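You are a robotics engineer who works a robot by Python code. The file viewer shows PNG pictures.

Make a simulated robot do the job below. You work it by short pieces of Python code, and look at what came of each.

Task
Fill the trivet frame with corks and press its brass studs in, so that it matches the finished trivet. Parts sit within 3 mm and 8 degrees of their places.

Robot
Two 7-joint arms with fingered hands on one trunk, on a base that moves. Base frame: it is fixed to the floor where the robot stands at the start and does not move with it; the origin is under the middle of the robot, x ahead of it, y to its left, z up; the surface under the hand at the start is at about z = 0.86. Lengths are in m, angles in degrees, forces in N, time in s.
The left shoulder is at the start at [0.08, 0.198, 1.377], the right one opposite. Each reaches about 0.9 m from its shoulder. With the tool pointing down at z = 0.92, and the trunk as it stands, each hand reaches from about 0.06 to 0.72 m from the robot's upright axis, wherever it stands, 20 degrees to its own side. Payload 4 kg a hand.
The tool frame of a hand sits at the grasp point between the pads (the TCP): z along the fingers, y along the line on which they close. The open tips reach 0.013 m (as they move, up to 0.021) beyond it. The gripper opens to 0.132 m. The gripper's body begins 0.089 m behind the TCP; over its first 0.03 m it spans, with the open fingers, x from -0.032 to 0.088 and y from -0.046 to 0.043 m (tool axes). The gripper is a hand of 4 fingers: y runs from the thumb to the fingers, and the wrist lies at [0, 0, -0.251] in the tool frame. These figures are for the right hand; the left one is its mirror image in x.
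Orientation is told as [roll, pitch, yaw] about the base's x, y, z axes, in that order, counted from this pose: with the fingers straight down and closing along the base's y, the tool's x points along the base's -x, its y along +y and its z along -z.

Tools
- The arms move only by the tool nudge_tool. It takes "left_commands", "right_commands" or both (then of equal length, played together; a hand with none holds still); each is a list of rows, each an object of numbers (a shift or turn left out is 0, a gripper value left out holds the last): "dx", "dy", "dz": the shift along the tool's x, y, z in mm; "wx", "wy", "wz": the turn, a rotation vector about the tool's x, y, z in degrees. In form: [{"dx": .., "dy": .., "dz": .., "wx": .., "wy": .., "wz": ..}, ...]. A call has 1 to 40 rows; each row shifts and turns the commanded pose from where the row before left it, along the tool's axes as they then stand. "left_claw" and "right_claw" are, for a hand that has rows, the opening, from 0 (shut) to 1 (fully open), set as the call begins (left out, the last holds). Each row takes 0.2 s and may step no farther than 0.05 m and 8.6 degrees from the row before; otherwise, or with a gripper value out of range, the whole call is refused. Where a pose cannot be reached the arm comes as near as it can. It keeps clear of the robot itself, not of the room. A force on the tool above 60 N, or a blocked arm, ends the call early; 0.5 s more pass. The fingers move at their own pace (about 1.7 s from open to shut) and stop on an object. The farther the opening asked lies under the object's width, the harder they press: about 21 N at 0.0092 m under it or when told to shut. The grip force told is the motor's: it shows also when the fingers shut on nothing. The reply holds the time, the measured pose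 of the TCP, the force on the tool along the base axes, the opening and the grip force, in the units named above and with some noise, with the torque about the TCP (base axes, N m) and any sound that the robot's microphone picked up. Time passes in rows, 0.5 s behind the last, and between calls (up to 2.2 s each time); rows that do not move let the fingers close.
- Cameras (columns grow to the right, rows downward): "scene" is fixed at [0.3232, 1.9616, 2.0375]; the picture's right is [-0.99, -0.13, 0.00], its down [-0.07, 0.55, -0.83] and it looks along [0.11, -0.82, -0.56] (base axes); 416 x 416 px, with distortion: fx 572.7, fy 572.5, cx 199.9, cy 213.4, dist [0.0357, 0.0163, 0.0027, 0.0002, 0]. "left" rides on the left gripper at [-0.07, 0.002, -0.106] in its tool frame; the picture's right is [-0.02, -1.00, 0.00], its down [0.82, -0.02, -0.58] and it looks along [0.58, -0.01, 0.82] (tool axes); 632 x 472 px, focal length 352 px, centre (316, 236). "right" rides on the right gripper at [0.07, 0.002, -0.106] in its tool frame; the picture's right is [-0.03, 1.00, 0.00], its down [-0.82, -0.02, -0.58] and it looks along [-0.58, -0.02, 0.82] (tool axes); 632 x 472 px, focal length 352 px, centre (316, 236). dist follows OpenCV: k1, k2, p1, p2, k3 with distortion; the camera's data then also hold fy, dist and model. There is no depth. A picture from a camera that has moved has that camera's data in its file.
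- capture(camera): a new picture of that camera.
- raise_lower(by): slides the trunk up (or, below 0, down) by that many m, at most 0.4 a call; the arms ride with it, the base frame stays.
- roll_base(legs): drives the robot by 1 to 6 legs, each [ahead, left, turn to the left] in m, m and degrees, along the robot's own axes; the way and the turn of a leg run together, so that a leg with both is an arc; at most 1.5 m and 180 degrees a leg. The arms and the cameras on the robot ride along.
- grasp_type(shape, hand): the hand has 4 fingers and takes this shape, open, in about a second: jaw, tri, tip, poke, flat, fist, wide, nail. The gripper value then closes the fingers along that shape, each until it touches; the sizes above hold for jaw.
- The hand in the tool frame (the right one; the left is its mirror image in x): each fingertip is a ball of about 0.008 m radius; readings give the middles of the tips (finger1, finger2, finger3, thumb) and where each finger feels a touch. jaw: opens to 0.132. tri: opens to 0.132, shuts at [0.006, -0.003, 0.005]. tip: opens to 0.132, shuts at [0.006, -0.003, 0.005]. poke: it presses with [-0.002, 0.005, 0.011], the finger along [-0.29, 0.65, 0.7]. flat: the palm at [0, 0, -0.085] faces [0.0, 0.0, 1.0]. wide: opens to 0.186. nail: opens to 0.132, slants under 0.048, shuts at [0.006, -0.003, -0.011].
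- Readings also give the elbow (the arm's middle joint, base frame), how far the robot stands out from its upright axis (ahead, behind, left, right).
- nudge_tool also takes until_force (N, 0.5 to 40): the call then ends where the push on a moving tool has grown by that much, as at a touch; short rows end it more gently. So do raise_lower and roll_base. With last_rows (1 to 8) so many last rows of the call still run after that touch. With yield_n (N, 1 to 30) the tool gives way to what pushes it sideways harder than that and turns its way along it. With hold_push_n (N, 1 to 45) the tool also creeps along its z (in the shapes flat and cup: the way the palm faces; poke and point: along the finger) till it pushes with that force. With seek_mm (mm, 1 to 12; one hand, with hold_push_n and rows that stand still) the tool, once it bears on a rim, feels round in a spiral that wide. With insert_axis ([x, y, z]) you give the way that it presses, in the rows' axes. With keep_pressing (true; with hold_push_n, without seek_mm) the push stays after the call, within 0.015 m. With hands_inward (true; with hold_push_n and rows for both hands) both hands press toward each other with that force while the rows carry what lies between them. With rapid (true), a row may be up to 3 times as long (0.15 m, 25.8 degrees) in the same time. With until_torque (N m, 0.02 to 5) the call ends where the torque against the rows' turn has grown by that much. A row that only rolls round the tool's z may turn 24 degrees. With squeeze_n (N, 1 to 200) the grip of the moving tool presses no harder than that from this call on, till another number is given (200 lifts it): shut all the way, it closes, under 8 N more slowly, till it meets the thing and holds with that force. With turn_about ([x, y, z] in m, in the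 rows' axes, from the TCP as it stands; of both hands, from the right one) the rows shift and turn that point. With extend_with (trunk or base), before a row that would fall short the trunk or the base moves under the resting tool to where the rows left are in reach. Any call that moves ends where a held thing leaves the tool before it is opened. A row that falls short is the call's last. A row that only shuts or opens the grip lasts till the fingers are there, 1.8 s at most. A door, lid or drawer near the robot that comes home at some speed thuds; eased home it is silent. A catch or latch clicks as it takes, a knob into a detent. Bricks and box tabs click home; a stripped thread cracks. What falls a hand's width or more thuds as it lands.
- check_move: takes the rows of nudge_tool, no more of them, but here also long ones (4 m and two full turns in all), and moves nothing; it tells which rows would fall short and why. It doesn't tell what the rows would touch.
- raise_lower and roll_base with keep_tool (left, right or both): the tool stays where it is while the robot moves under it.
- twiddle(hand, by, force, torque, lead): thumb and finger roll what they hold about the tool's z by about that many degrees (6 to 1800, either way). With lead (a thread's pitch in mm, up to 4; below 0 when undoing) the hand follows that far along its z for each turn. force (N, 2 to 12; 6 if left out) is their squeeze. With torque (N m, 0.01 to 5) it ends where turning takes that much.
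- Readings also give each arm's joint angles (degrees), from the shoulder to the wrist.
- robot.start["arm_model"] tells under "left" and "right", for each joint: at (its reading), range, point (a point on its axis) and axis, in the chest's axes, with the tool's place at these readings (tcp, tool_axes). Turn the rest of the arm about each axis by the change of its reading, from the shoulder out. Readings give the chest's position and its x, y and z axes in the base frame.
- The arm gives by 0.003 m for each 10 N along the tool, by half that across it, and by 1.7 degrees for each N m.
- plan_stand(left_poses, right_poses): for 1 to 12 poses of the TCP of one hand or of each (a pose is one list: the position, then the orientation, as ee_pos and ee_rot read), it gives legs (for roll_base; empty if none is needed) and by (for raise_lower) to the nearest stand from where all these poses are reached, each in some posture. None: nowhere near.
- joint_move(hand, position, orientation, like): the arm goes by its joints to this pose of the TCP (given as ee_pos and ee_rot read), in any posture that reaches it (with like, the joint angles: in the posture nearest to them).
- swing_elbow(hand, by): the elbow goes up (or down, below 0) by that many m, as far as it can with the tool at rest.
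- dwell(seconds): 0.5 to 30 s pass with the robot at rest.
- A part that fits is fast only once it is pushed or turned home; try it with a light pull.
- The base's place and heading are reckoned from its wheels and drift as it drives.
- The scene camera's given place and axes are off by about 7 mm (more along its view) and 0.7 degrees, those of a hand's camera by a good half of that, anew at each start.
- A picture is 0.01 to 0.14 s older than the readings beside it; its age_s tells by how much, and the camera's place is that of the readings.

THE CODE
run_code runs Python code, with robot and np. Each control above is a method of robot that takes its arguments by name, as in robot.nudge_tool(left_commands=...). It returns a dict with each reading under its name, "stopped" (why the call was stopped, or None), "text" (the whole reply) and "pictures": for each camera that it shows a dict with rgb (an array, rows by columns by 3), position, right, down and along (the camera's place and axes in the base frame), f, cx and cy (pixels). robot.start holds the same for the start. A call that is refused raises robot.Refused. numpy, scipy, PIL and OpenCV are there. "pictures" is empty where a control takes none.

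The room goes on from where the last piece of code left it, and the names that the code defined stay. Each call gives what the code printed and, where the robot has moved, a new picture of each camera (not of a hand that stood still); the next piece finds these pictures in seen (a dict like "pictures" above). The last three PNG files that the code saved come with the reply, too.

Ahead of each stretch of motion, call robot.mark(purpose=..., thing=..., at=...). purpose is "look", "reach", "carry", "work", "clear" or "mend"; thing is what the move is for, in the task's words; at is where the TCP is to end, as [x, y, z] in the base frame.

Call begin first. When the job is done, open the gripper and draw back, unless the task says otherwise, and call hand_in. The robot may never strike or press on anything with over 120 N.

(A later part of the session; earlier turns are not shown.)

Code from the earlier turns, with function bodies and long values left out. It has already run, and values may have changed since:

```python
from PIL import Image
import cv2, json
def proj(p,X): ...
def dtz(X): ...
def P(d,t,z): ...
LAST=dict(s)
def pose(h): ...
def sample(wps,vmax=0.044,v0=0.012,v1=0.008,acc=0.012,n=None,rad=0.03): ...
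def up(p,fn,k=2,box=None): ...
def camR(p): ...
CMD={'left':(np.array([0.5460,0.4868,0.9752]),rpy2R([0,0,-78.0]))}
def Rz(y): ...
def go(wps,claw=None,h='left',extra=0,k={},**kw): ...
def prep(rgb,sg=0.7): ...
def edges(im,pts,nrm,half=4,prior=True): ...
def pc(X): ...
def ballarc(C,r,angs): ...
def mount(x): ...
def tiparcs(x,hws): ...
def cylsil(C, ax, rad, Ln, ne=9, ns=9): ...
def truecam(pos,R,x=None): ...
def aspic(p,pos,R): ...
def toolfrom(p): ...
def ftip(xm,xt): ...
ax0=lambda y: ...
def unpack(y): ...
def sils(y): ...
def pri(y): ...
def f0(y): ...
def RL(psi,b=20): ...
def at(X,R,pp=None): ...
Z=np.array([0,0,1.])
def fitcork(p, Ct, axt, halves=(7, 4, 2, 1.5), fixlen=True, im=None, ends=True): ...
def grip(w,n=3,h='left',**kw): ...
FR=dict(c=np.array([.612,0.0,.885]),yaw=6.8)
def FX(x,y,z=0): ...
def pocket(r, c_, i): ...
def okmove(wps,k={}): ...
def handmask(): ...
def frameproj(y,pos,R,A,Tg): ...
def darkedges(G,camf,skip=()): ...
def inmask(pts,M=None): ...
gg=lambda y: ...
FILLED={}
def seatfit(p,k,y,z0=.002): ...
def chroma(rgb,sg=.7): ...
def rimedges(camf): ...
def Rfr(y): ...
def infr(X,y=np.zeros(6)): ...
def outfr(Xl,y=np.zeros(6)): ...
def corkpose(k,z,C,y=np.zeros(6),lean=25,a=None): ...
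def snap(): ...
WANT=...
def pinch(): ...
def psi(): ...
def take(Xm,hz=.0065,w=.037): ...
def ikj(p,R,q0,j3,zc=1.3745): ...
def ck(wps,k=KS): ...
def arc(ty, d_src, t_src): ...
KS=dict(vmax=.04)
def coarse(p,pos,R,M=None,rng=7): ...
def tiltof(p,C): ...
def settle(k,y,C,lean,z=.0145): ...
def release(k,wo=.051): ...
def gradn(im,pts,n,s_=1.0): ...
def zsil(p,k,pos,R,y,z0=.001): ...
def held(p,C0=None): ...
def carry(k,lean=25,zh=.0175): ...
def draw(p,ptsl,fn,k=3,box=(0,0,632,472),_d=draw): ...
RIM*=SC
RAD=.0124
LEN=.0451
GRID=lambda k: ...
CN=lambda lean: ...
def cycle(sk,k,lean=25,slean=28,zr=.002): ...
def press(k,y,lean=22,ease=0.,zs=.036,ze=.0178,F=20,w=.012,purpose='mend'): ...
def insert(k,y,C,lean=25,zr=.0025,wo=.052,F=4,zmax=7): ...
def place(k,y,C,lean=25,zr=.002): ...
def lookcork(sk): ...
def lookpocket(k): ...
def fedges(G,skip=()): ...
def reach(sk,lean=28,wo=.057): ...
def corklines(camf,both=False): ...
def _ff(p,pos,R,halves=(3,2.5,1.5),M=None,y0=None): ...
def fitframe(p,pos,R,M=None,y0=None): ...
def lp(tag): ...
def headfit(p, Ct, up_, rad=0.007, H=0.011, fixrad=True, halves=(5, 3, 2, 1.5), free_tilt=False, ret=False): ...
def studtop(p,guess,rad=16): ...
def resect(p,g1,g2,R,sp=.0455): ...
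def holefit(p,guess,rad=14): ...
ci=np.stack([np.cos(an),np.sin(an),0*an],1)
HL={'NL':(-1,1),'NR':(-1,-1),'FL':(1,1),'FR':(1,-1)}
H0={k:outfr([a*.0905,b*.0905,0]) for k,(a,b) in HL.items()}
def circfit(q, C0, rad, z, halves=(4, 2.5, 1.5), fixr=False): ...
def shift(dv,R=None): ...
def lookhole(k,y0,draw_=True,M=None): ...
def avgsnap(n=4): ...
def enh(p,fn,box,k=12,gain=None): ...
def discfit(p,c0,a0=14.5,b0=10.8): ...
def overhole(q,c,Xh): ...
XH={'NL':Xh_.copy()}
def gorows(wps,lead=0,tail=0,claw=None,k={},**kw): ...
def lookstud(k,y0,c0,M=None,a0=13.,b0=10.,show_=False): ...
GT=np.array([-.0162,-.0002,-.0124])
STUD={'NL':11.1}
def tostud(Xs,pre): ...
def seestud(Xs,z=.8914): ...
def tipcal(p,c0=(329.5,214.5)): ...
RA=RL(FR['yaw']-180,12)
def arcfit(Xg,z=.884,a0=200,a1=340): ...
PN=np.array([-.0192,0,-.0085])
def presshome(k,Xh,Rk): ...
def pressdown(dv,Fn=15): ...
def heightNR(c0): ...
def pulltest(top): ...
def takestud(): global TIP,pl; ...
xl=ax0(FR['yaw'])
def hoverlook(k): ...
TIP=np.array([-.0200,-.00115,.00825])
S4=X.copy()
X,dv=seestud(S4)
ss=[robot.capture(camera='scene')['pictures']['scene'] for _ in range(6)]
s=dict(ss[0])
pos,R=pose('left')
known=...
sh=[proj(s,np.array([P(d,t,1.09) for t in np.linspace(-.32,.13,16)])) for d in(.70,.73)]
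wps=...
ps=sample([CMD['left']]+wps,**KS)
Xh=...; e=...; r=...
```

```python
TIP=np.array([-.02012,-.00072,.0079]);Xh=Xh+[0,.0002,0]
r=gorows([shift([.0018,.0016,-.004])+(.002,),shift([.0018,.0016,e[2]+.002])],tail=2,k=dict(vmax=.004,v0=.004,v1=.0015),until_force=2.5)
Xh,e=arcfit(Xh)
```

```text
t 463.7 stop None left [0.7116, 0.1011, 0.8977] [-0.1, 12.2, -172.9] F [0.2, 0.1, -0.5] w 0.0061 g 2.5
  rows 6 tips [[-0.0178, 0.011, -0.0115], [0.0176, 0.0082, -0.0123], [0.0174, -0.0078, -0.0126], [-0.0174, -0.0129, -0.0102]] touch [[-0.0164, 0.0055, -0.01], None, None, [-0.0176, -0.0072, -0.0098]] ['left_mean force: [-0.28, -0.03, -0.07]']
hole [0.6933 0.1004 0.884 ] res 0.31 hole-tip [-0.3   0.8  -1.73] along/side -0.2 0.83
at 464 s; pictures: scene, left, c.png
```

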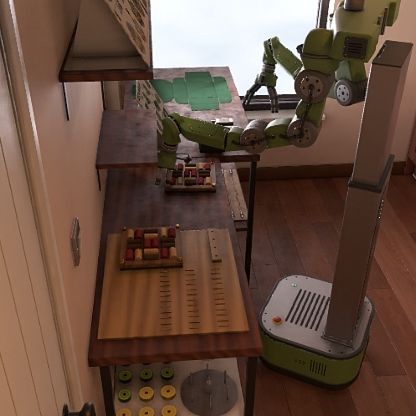

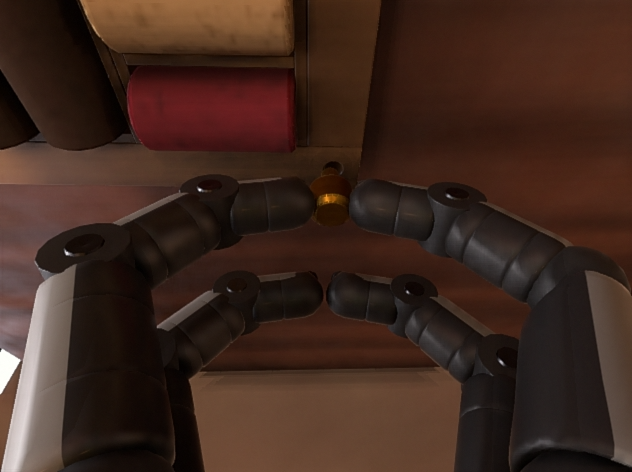

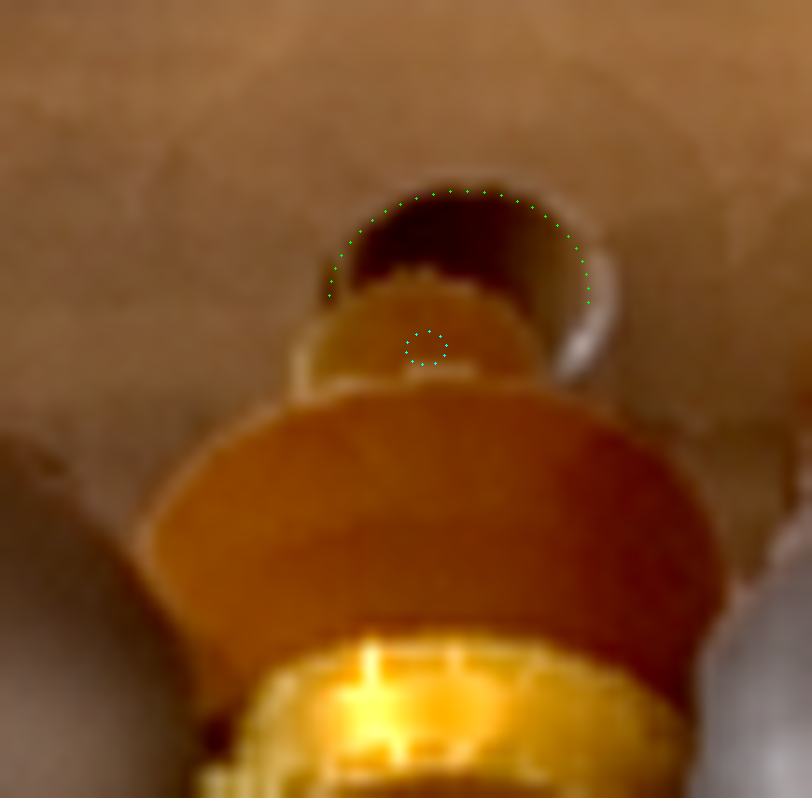

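```python
r=gorows([shift([-.00015,.001,-.0005])],tail=1,k=dict(vmax=.002,v0=.002,v1=.002))
Xh,e=arcfit(Xh);e=e+[0,.00025,0]
if np.hypot(e[0],e[1])<.0007:
    r=gorows([shift([e[0]*.5,e[1]*.6,-.0008])+(.0003,),shift([e[0]*.5,e[1]*.6,-.0092])],k=dict(vmax=.0012,v0=.001,v1=.001),until_force=2.5)
    p=avgsnap(2);enh(p,'d.png',(295,152,365,235),10)
```

```text
t 464.2 stop None left [0.7115, 0.1025, 0.8972] [-0.1, 12.2, -172.9] F [-0.6, 0.5, -0.6] w 0.0061 g 2.9
  rows 2 tips [[-0.0178, 0.011, -0.0115], [0.0176, 0.0082, -0.0123], [0.0174, -0.0078, -0.0126], [-0.0174, -0.0129, -0.0102]] touch [[-0.0178, 0.0072, -0.0097], None, None, [-0.017, -0.0073, -0.0096]] []
hole [0.6941 0.1008 0.884 ] res 0.17 hole-tip [ 0.54 -0.25 -1.23] along/side 0.5 -0.31
t 466.0 stop None left [0.7119, 0.1031, 0.887] [-0.1, 12.2, -172.9] F [0.2, -0.2, -1.0] w 0.0062 g 3.0
  rows 8 tips [[-0.0178, 0.011, -0.0115], [0.0176, 0.0082, -0.0123], [0.0174, -0.0078, -0.0126], [-0.0174, -0.0129, -0.0102]] touch [[-0.0166, 0.0068, -0.0106], None, None, [-0.0179, -0.0064, -0.0104]] []
at 466 s; pictures: scene, left, c.png, d.png
```

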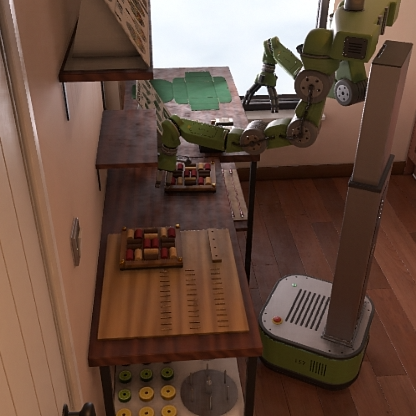

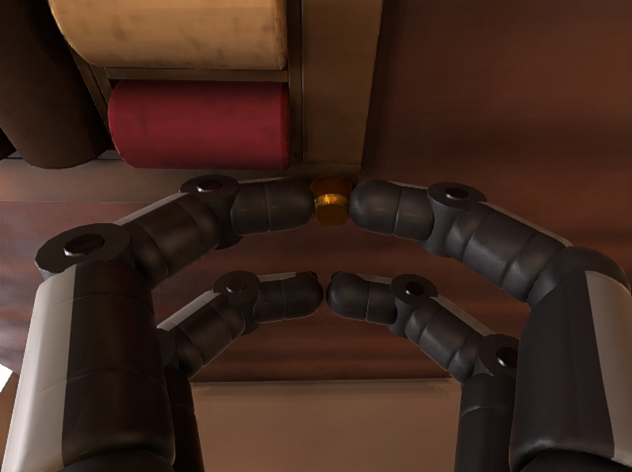

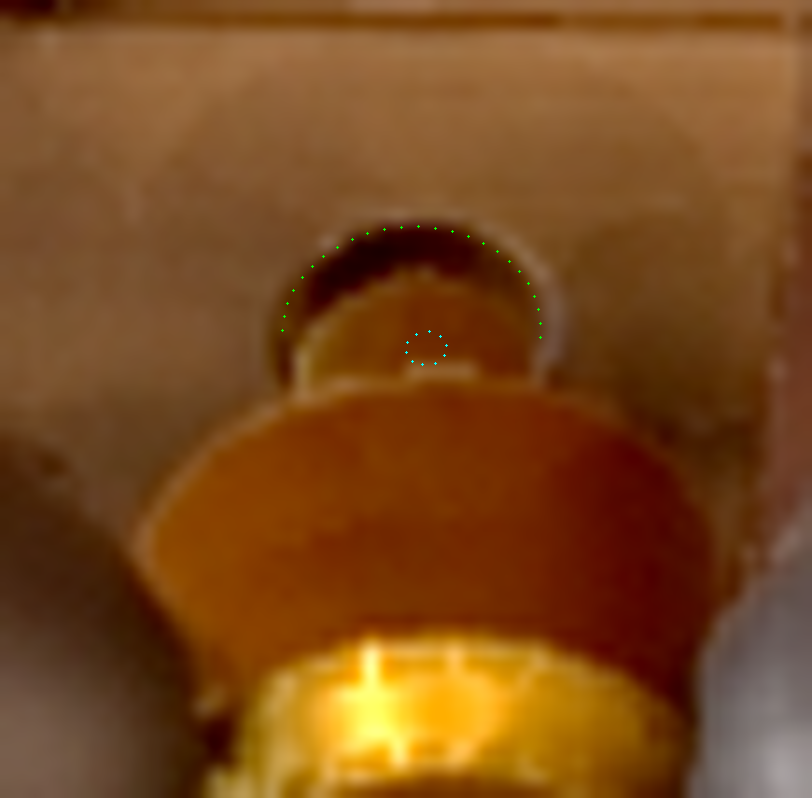

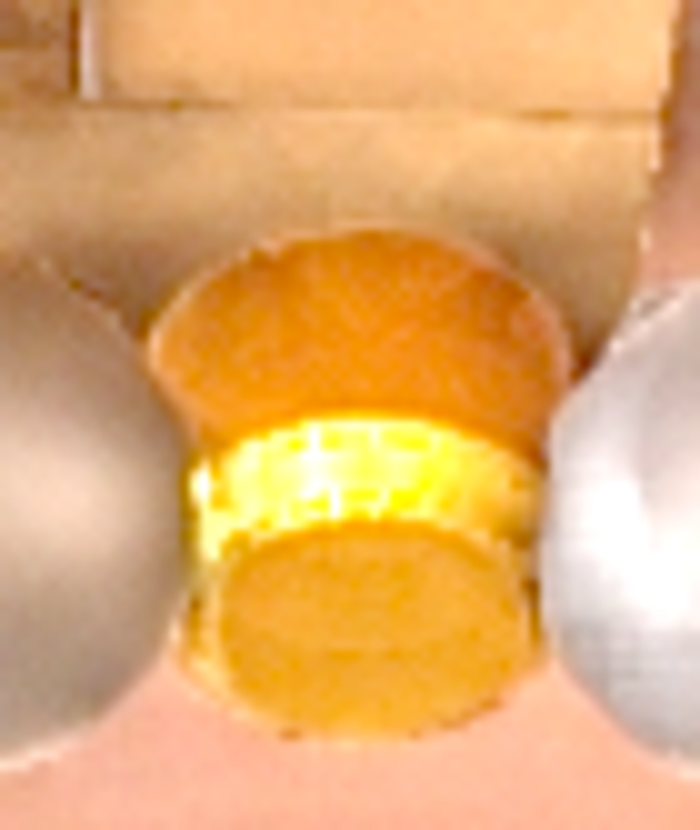

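```python
dv=presshome('FL',[.6941,.1011,.884],RA)
SML=np.zeros((472,632),np.uint8);SML[:176]=1;SML[:228,:105]=1;SML[:200,:150]=1;SML[135:200,303:356]=0
y,top,p=lookstud('FL',np.r_[(XH['FL']-H0['FL'])*1000,0,0,0],None,M=SML,show_=True);pos,R=pose('left');dv=top-(pos+R@PN);print('top - PN',dv*1000)
```

```text
rise [ 2.6031  0.5563 12.5494]
t 468.3 stop None left [0.715, 0.1041, 0.9009] [-0.1, 12.1, -172.9] F [-0.4, 0.0, 0.5] w 0.0175 g 0.0
  rows 5 tips [[-0.0187, 0.017, -0.0103], [0.0177, 0.017, -0.0115], [0.0177, -0.0171, -0.0113], [-0.0178, -0.0177, -0.0101]] touch None []
off [-0.5043 -0.4446 -1.3865]
y [ 0.59  1.2   0.32 -0.04  0.02 -0.  ] 0.1 21 disc [329.79 178.26  15.03  12.07   0.02] 36.6 0.1 top over hole [-0.07  0.35 11.76] disc r mm 4.79
top - PN [-0.5546  0.3072 -9.1208]
at 468 s; pictures: scene, left, d.png, c.png
```

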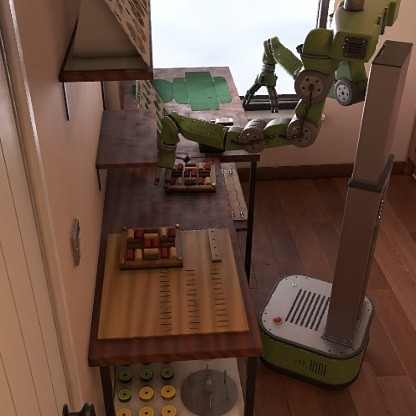

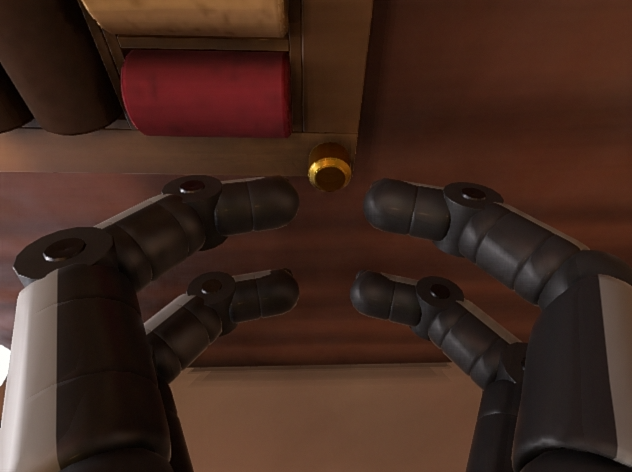

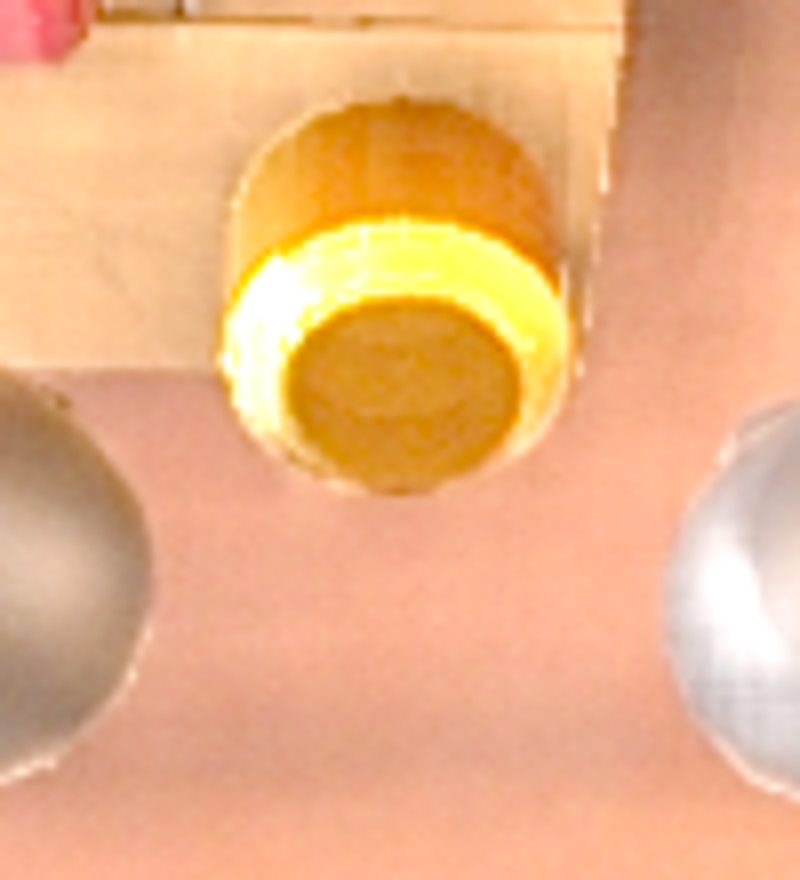

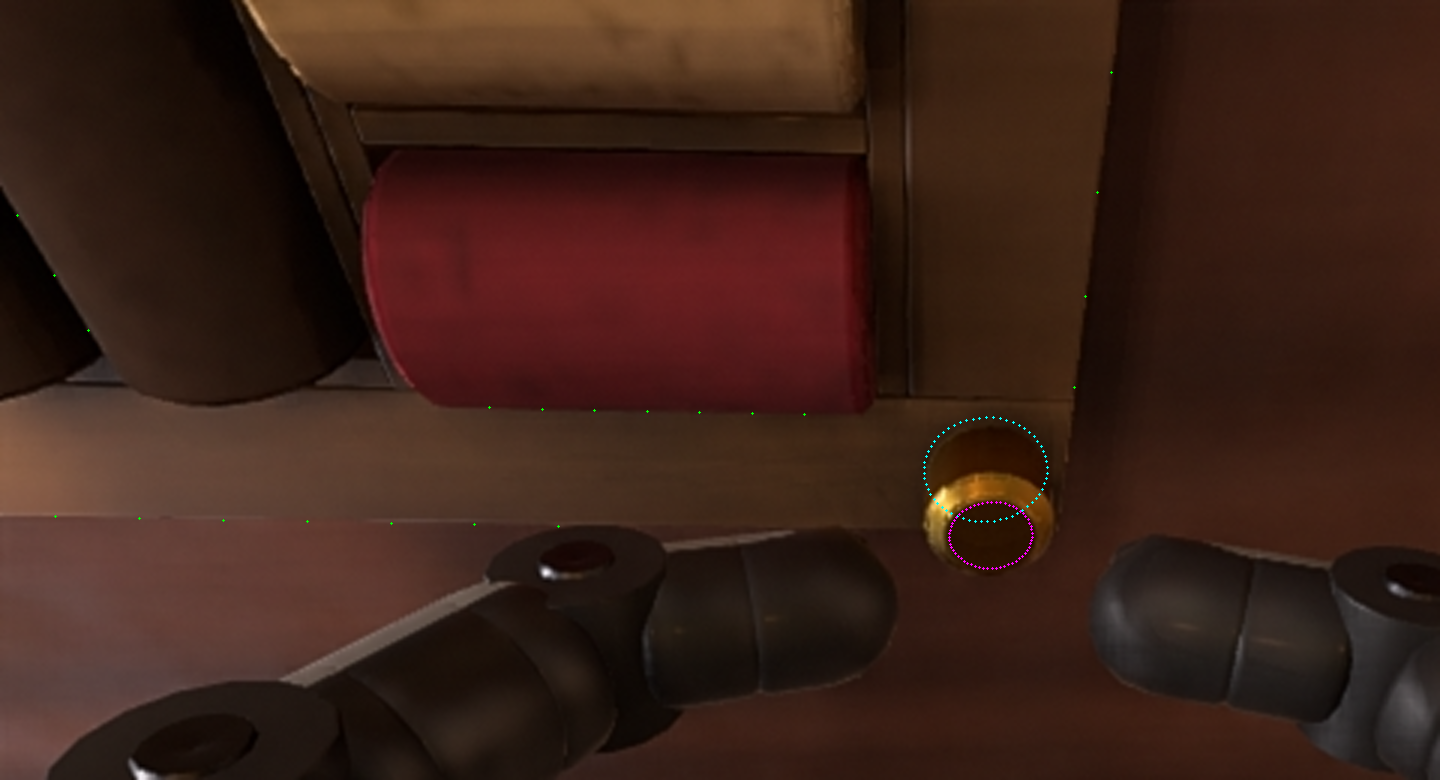

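```python
r=pressdown(np.array([-.0005,.0002,-.0015]))
r=gorows([shift(-.0015*xl+[0,0,.002])],lead=0,tail=2,claw=.021,k=dict(vmax=.003,v0=.003,v1=.003))
y,top,p=lookstud('FL',y,None,M=SML,show_=True,a0=15.3,b0=11.9);enh(p,'d.png',(280,130,380,240),8)
```

```text
t 472.1 stop stopped in row 13 (left hand): the force on the tool changed by as much as was asked; the commanded pose now lies on the row's line, as far along as the tool got left [0.7155, 0.1036, 0.8954] [-0.1, 12.0, -172.9] F [1.0, 0.2, 2.7] w 0.0 g 21.2
  rows 13 tips [[-0.0177, 0.0044, -0.0114], [0.0187, 0.0053, -0.0113], [0.0178, -0.0061, -0.0116], [-0.0181, -0.0065, -0.0119]] touch None ['heard: snap']
t 473.2 stop None left [0.7131, 0.1047, 0.8954] [-0.1, 12.2, -172.9] F [0.2, -0.3, 0.4] w 0.019 g 0.0
  rows 3 tips [[-0.0184, 0.0181, -0.0103], [0.018, 0.0184, -0.011], [0.018, -0.018, -0.0107], [-0.0184, -0.0193, -0.0113]] touch None ['left_mean force: [0.12, -0.19, 0.3]']
y [ 0.68  1.76 -0.02  0.01 -0.   -0.  ] 0.07 18 disc [328.75 191.1   15.53  12.32  -0.  ] 37.5 0.14 top over hole [-0.05  0.25 10.66] disc r mm 4.89
at 473 s; pictures: scene, left, c.png, d.png
```

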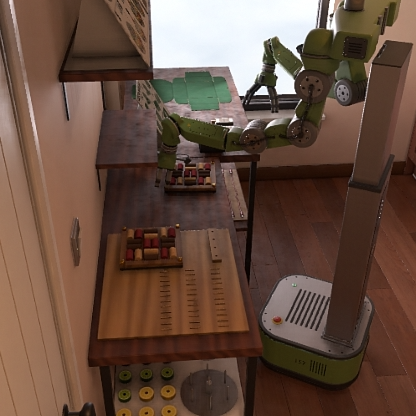

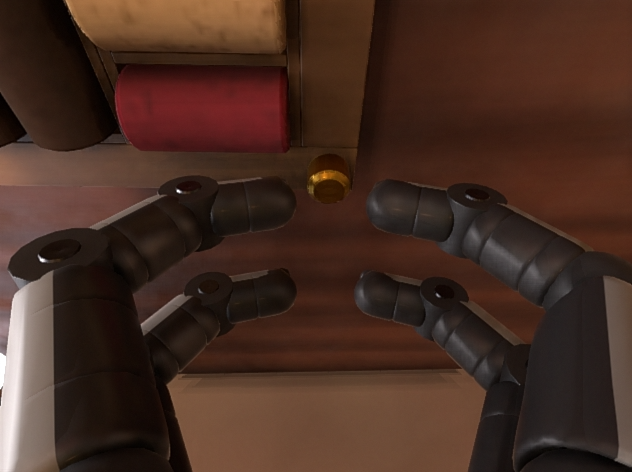

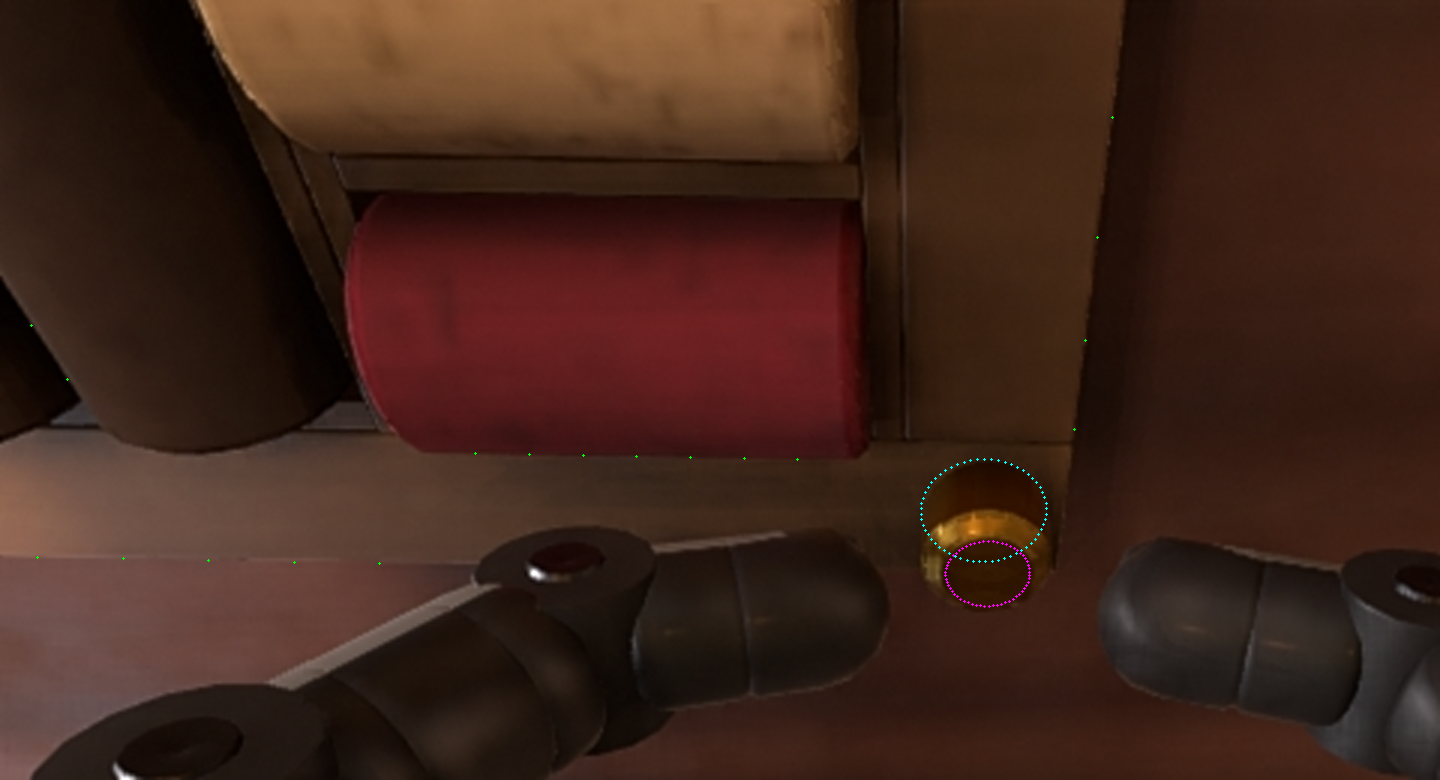

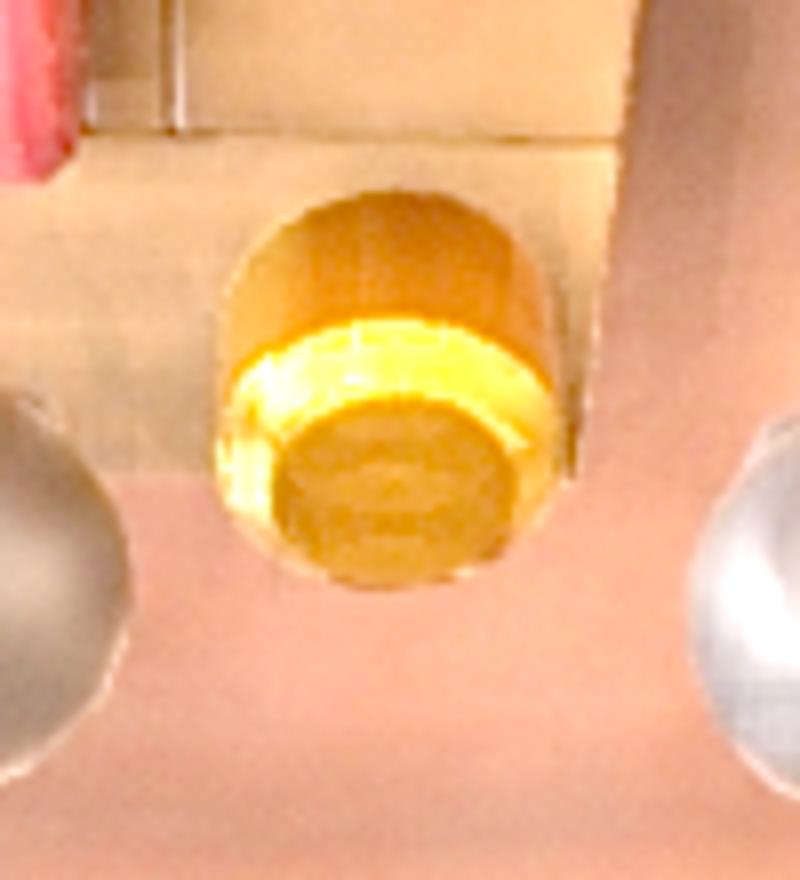

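```python
p=pulltest(top)
y,top,p=lookstud('FL',y,None,M=SML,a0=15.6,b0=11.9)
```

```text
[-0.6001 -0.2023 -8.0477]
t 474.3 stop None left [0.712, 0.1046, 0.8881] [-0.1, 12.2, -172.9] F [-0.7, -1.0, -0.1] w 0.0202 g 0.1
  rows 3 tips [[-0.0184, 0.0181, -0.0103], [0.0186, 0.0185, -0.0104], [0.018, -0.018, -0.0107], [-0.0184, -0.0193, -0.0113]] touch None []
t 477.0 stop None left [0.7118, 0.103, 0.8911] [-0.2, 12.2, -172.9] F [-0.5, 0.3, 0.1] w 0.0063 g 3.2
  rows 10 tips [[-0.0177, 0.0124, -0.0098], [0.0178, 0.0073, -0.0115], [0.0184, -0.0076, -0.012], [-0.0185, -0.0116, -0.0104]] touch [[-0.0179, 0.0064, -0.0042], None, None, [-0.0182, -0.0073, -0.0043]] []
y [ 0.13  0.67 -1.03  0.04 -0.    0.01] 0.06 18 disc [330.89 200.    14.7   11.98  -0.02] 35.4 0.21 top over hole [-0.07  0.32 10.72] disc r mm 4.56
at 477 s; pictures: scene, left, d.png
```

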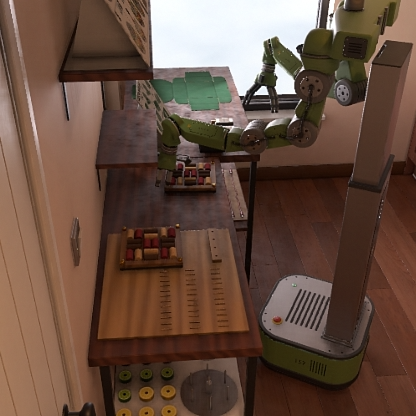

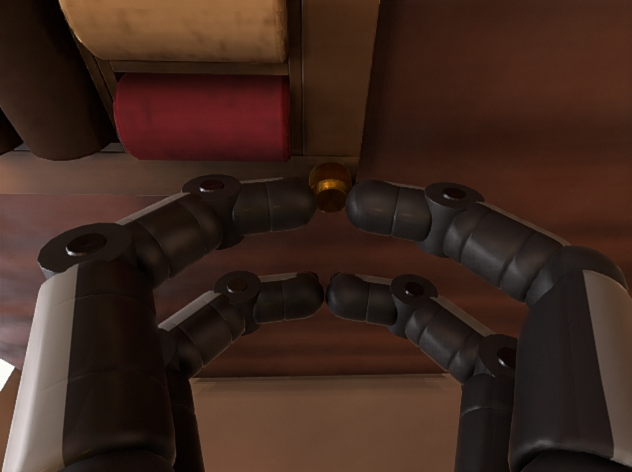

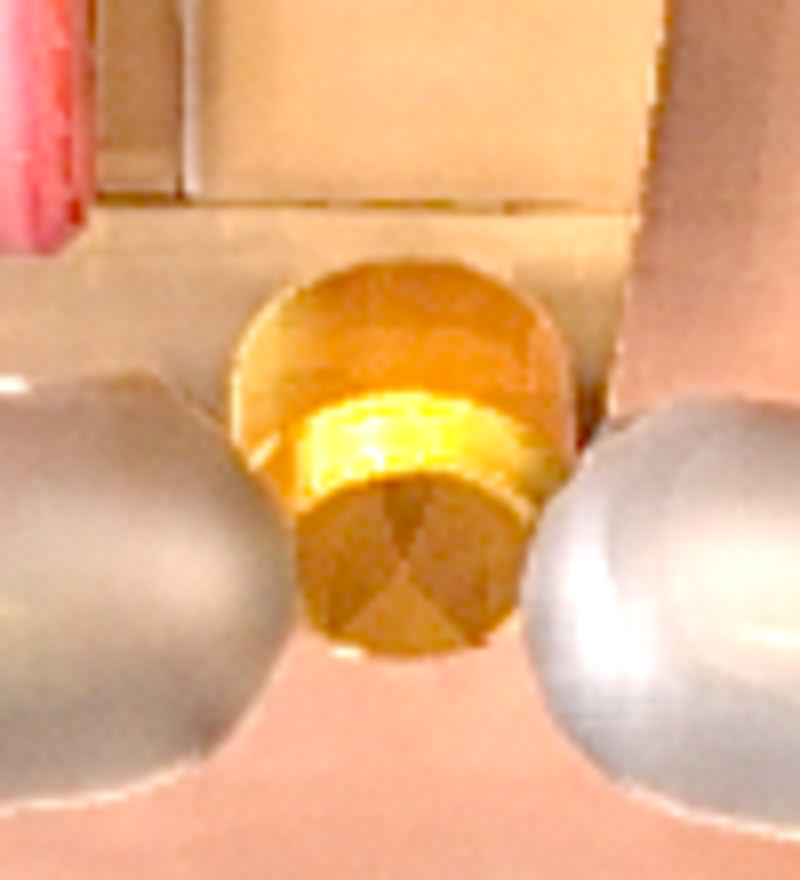

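```python
STUD['FL']=10.7
CH=np.array(LAST['chest position']);RC=np.array(LAST['chest axes']).T;q0=np.array(LAST['left_joint angles'])
Rend=RL(FR['yaw']-180,0)
w1=[shift([0,0,.020])+(.012,),at(P(.655,-.07,.928),RA)+(.03,),at(P(.615,-.095,.965),RL(FR['yaw']-180,8))]
w2=[(P(.545,-.125,1.02),Rend)]
for w in w1+w2:print(dtz(w[0]),[ikj(*w[:2],q0,j3)[0].tolist() for j3 in(55,75)])
q=aspic(dict(rgb=None),*w2[0]);print(proj(q,np.array([outfr([a*RIM,b*RIM,0]) for a,b in HL.values()])))
print(okmove(w1+w2,KS))
```

```text
[ 0.7189 -0.0524  0.9149] [[5.0, 6.0, 55.0, 36.0, 29.0, -104.0, -37.0], [5.0, 5.0, 75.0, 7.0, 22.0, -90.0, -43.0]]
[ 0.6748 -0.0717  0.921 ] [[1.0, -1.0, 55.0, 49.0, 31.0, -112.0, -30.0], [1.0, -6.0, 75.0, 25.0, 26.0, -100.0, -34.0]]
[ 0.6343 -0.0966  0.9566] [[-4.0, -1.0, 55.0, 56.0, 42.0, -129.0, -16.0], [-4.0, -8.0, 75.0, 35.0, 35.0, -117.0, -22.0]]
[ 0.545 -0.125  1.02 ] [[-11.0, -3.0, 55.0, 71.0, 90.0, -180.0, 37.0], [-11.0, -10.0, 75.0, 51.0, 113.0, -204.0, 60.0]]
[[482.7924  50.8578]
 [150.9933  40.2547]
 [418.2727 290.5972]
 [203.3439 285.8937]]
True
at 477 s; pictures: scene
```

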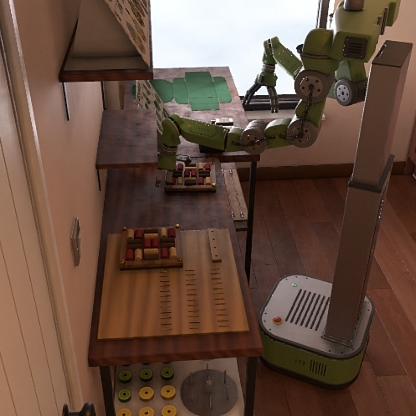

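```python
w1=[shift([0,0,.020])+(.012,),at(P(.655,-.07,.928),RA)+(.03,),at(P(.615,-.088,.958),RA)]
w2=[(P(.528,-.115,.995),RA)]
for w in w2:print([ikj(*w[:2],q0,j3)[0].tolist() for j3 in(55,65,75)])
if okmove(w1+w2,KS):
    robot.mark(purpose='clear',thing='trivet',at=w2[0][0].tolist())
    r=gorows(w1,lead=1,claw=.022,k=dict(vmax=.03,v0=.004,v1=.02,acc=.008))
    if not r['stopped']:
        r=gorows(w2,tail=2,claw=.132,k=dict(vmax=.02,v0=.02,v1=.006,acc=.008));print(r['left_joint angles'])
pF=avgsnap(3);up(dict(rgb=pF['rgb'].astype(np.uint8)),'a.png',2)
s=robot.capture(camera='scene')['pictures']['scene'];up(s,'s.png',3)
```

```text
[[-17.0, -15.0, 55.0, 83.0, 53.0, -150.0, 9.0], [-17.0, -20.0, 65.0, 75.0, 47.0, -142.0, 4.0], [-17.0, -26.0, 75.0, 66.0, 42.0, -135.0, -0.0]]
Traceback (most recent call last):
  File "code161", line 5, in <module>
    robot.mark(purpose='clear',thing='trivet',at=w2[0][0].tolist())
                                                 ^^^^^^^^^^^^^^^
AttributeError: 'list' object has no attribute 'tolist'
at 477 s; pictures: scene
```

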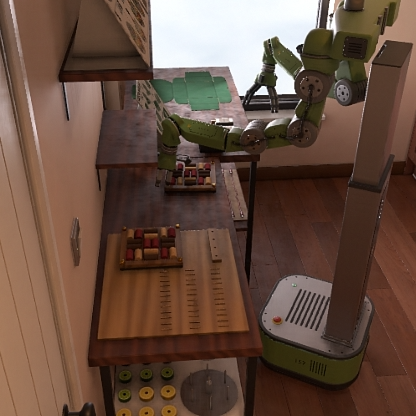

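```python
w2=[(np.array(P(.528,-.115,.995)),RA)]
robot.mark(purpose='clear',thing='trivet',at=w2[0][0].tolist())
r=gorows(w1,lead=1,claw=.022,k=dict(vmax=.03,v0=.004,v1=.02,acc=.008))
if not r['stopped']:
    r=gorows(w2,tail=2,claw=.132,k=dict(vmax=.02,v0=.02,v1=.006,acc=.008));print(r['left_joint angles'])
pF=avgsnap(3);up(dict(rgb=pF['rgb'].astype(np.uint8)),'a.png',2)
s=robot.capture(camera='scene')['pictures']['scene'];up(s,'s.png',3)
```

```text
t 480.3 stop None left [0.6348, 0.0506, 0.9491] [-0.1, 11.8, -172.9] F [-0.5, 0.7, -0.5] w 0.0209 g 0.1
  rows 7 tips [[-0.0185, 0.0189, -0.0109], [0.0186, 0.0188, -0.0108], [0.0181, -0.0177, -0.0113], [-0.0172, -0.0189, -0.0113]] touch None []
t 482.2 stop None left [0.538, 0.0026, 0.9927] [-0.2, 11.9, -172.9] F [0.4, -0.4, 0.2] w 0.1302 g 0.0
  rows 9 tips [[-0.0178, 0.0746, 0.0051], [0.0179, 0.0738, 0.0045], [0.0186, -0.0739, 0.0052], [-0.0178, -0.0734, 0.0048]] touch None ['left_mean force: [-0.58, 0.19, -0.2]']
[-17.1, -31.8, 85.3, 58.6, 38.3, -129.3, -4.2]
at 482 s; pictures: scene, left, a.png, s.png
```

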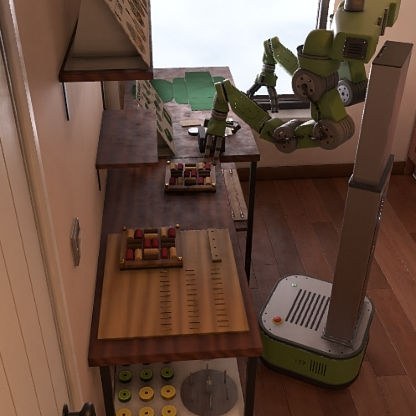

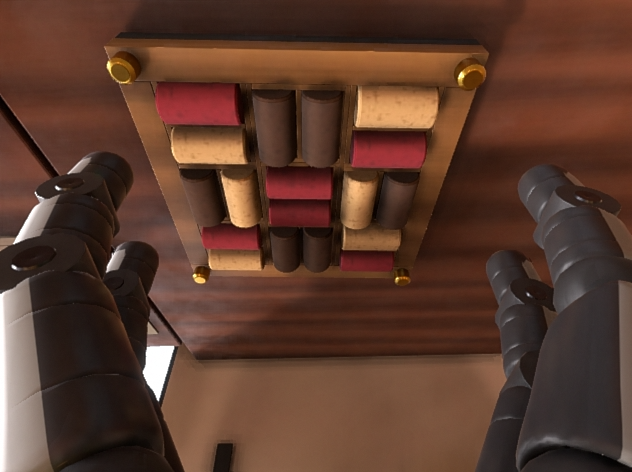

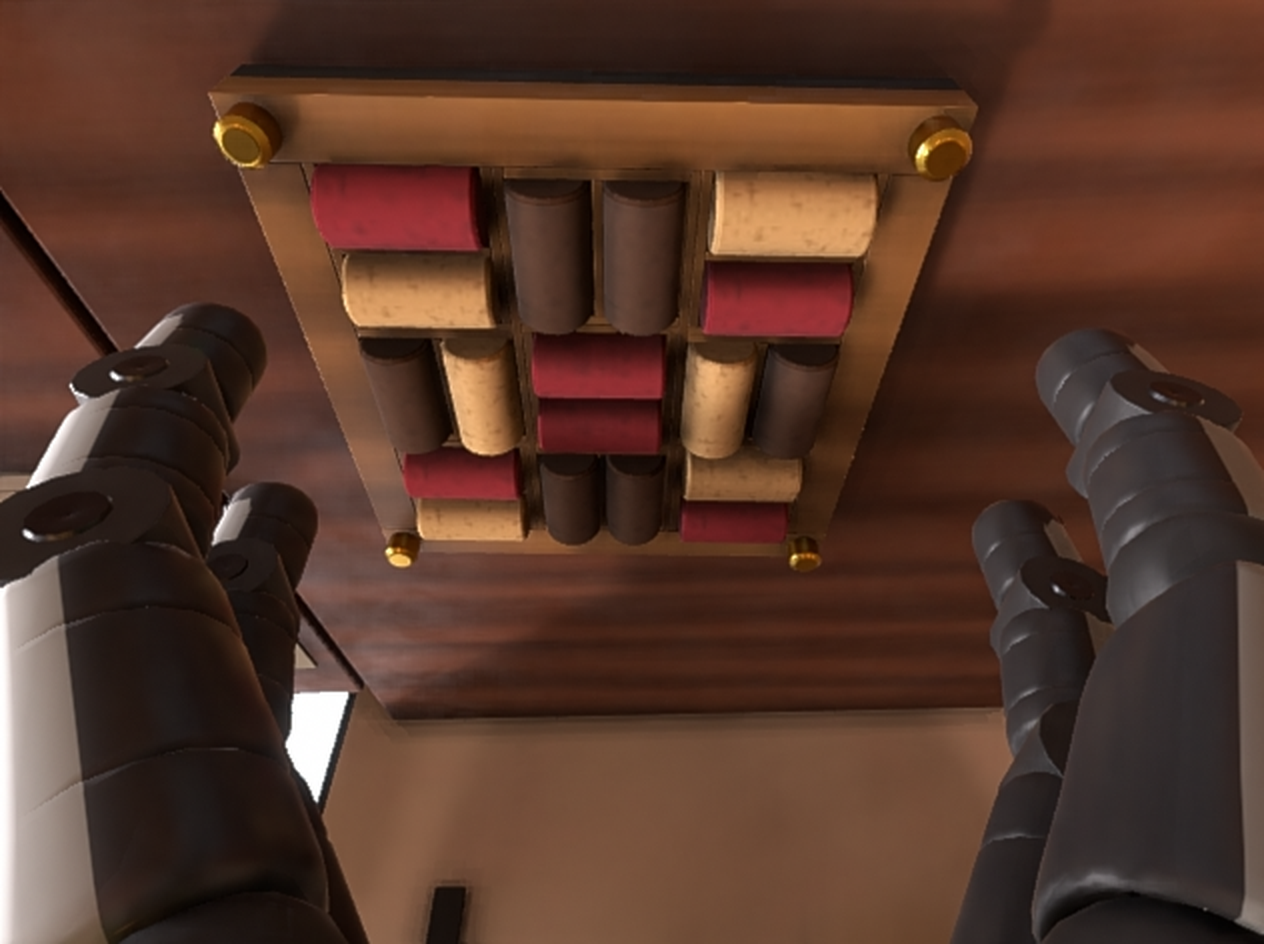

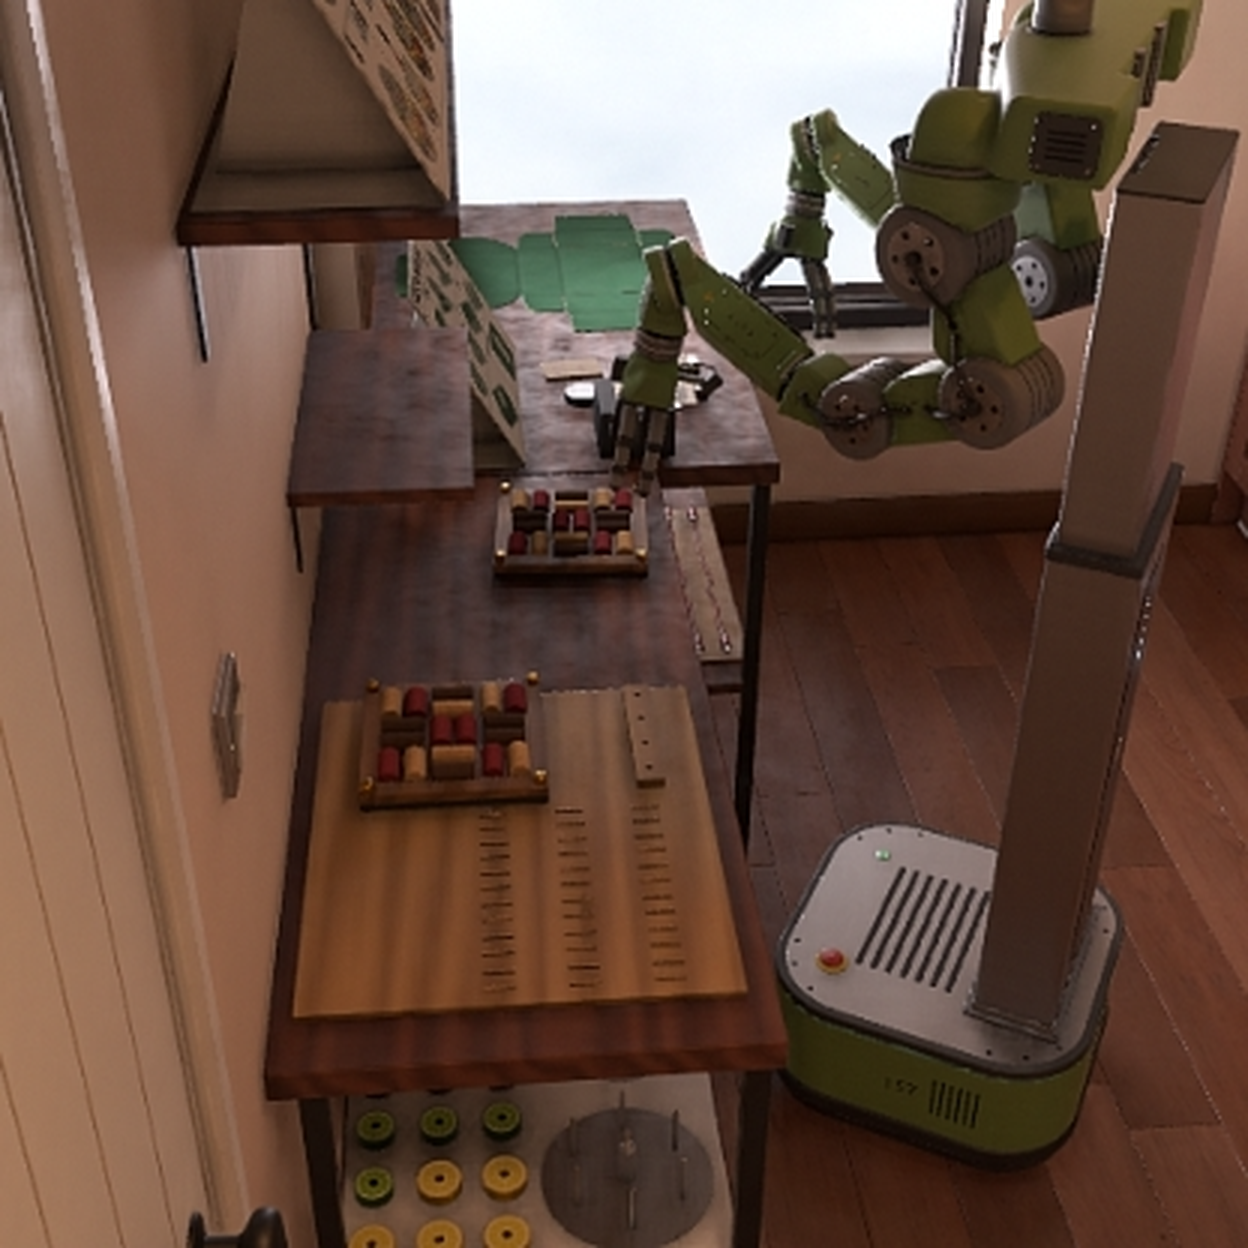

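```python
pos,R=pose('left');q=aspic(pF,pos,R)
MF=np.zeros((472,632),np.uint8);MF[:300,150:515]=1;MF[:140,90:515]=1
y,fp,res,n=_ff(pF,pos,R,halves=(6,4,2.5,1.5),M=MF,y0=np.zeros(6));print(y,res,n)
an=np.linspace(0,2*np.pi,72);outl=[]
for k in FILLED:
    px,py,ty=pocket(*k);ax=np.array([0,1.,0]) if ty=='A' else np.array([1.,0,0]);sd=np.cross(ax,Z)
    Q=np.vstack([[outfr(np.array([px,py,-.0004])+sg*LEN/2*ax+RAD*(np.cos(a)*sd+max(np.sin(a),0)*Z),y) for a in an] for sg in(1,-1)]);u=proj(q,Q).astype(np.float32);h=cv2.convexHull(u)[:,0]
    outl.append(np.vstack([np.linspace(h[i],h[(i+1)%len(h)],max(2,int(np.linalg.norm(h[i]-h[(i+1)%len(h)])/2))) for i in range(len(h))])[::2])
tops=np.array([outfr([a*.09045,b*.09045,.011],y) for a,b in HL.values()])
draw(dict(rgb=pF['rgb'].astype(np.uint8)),[np.vstack(outl),np.vstack([proj(q,t_+.0044*ci[::3]) for t_ in tops])],'c.png',4,(95,25,500,295))
ss=[robot.capture(camera='scene')['pictures']['scene'] for _ in range(8)];im=np.mean([a['rgb'].astype(float) for a in ss],0);im=(np.clip(im/170,0,1)**.7*255).astype(np.uint8)
a_=Image.fromarray(im[220:275,115:188]).resize((730,550),Image.LANCZOS);b_=Image.fromarray(im[155:197,161:219]).resize((730,528),Image.LANCZOS);c_=Image.new('RGB',(1460,550));c_.paste(a_,(0,0));c_.paste(b_,(730,0));c_.save('d.png')
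print(WANT)
```

```text
[-0.6426 -0.0147 -0.614   0.0734 -0.0316  0.3568] 0.12251389407718957 130
{(2, 2, 1): 'red', (2, 2, -1): 'tan', (2, 1, 1): 'brown', (2, 1, -1): 'brown', (2, 0, 1): 'tan', (2, 0, -1): 'red', (1, 2, 1): 'brown', (1, 2, -1): 'tan', (1, 1, 1): 'red', (1, 1, -1): 'red', (1, 0, 1): 'tan', (1, 0, -1): 'brown', (0, 2, 1): 'red', (0, 2, -1): 'tan', (0, 1, 1): 'brown', (0, 1, -1): 'brown', (0, 0, 1): 'tan', (0, 0, -1): 'red'}
at 482 s; pictures: c.png, d.png
```

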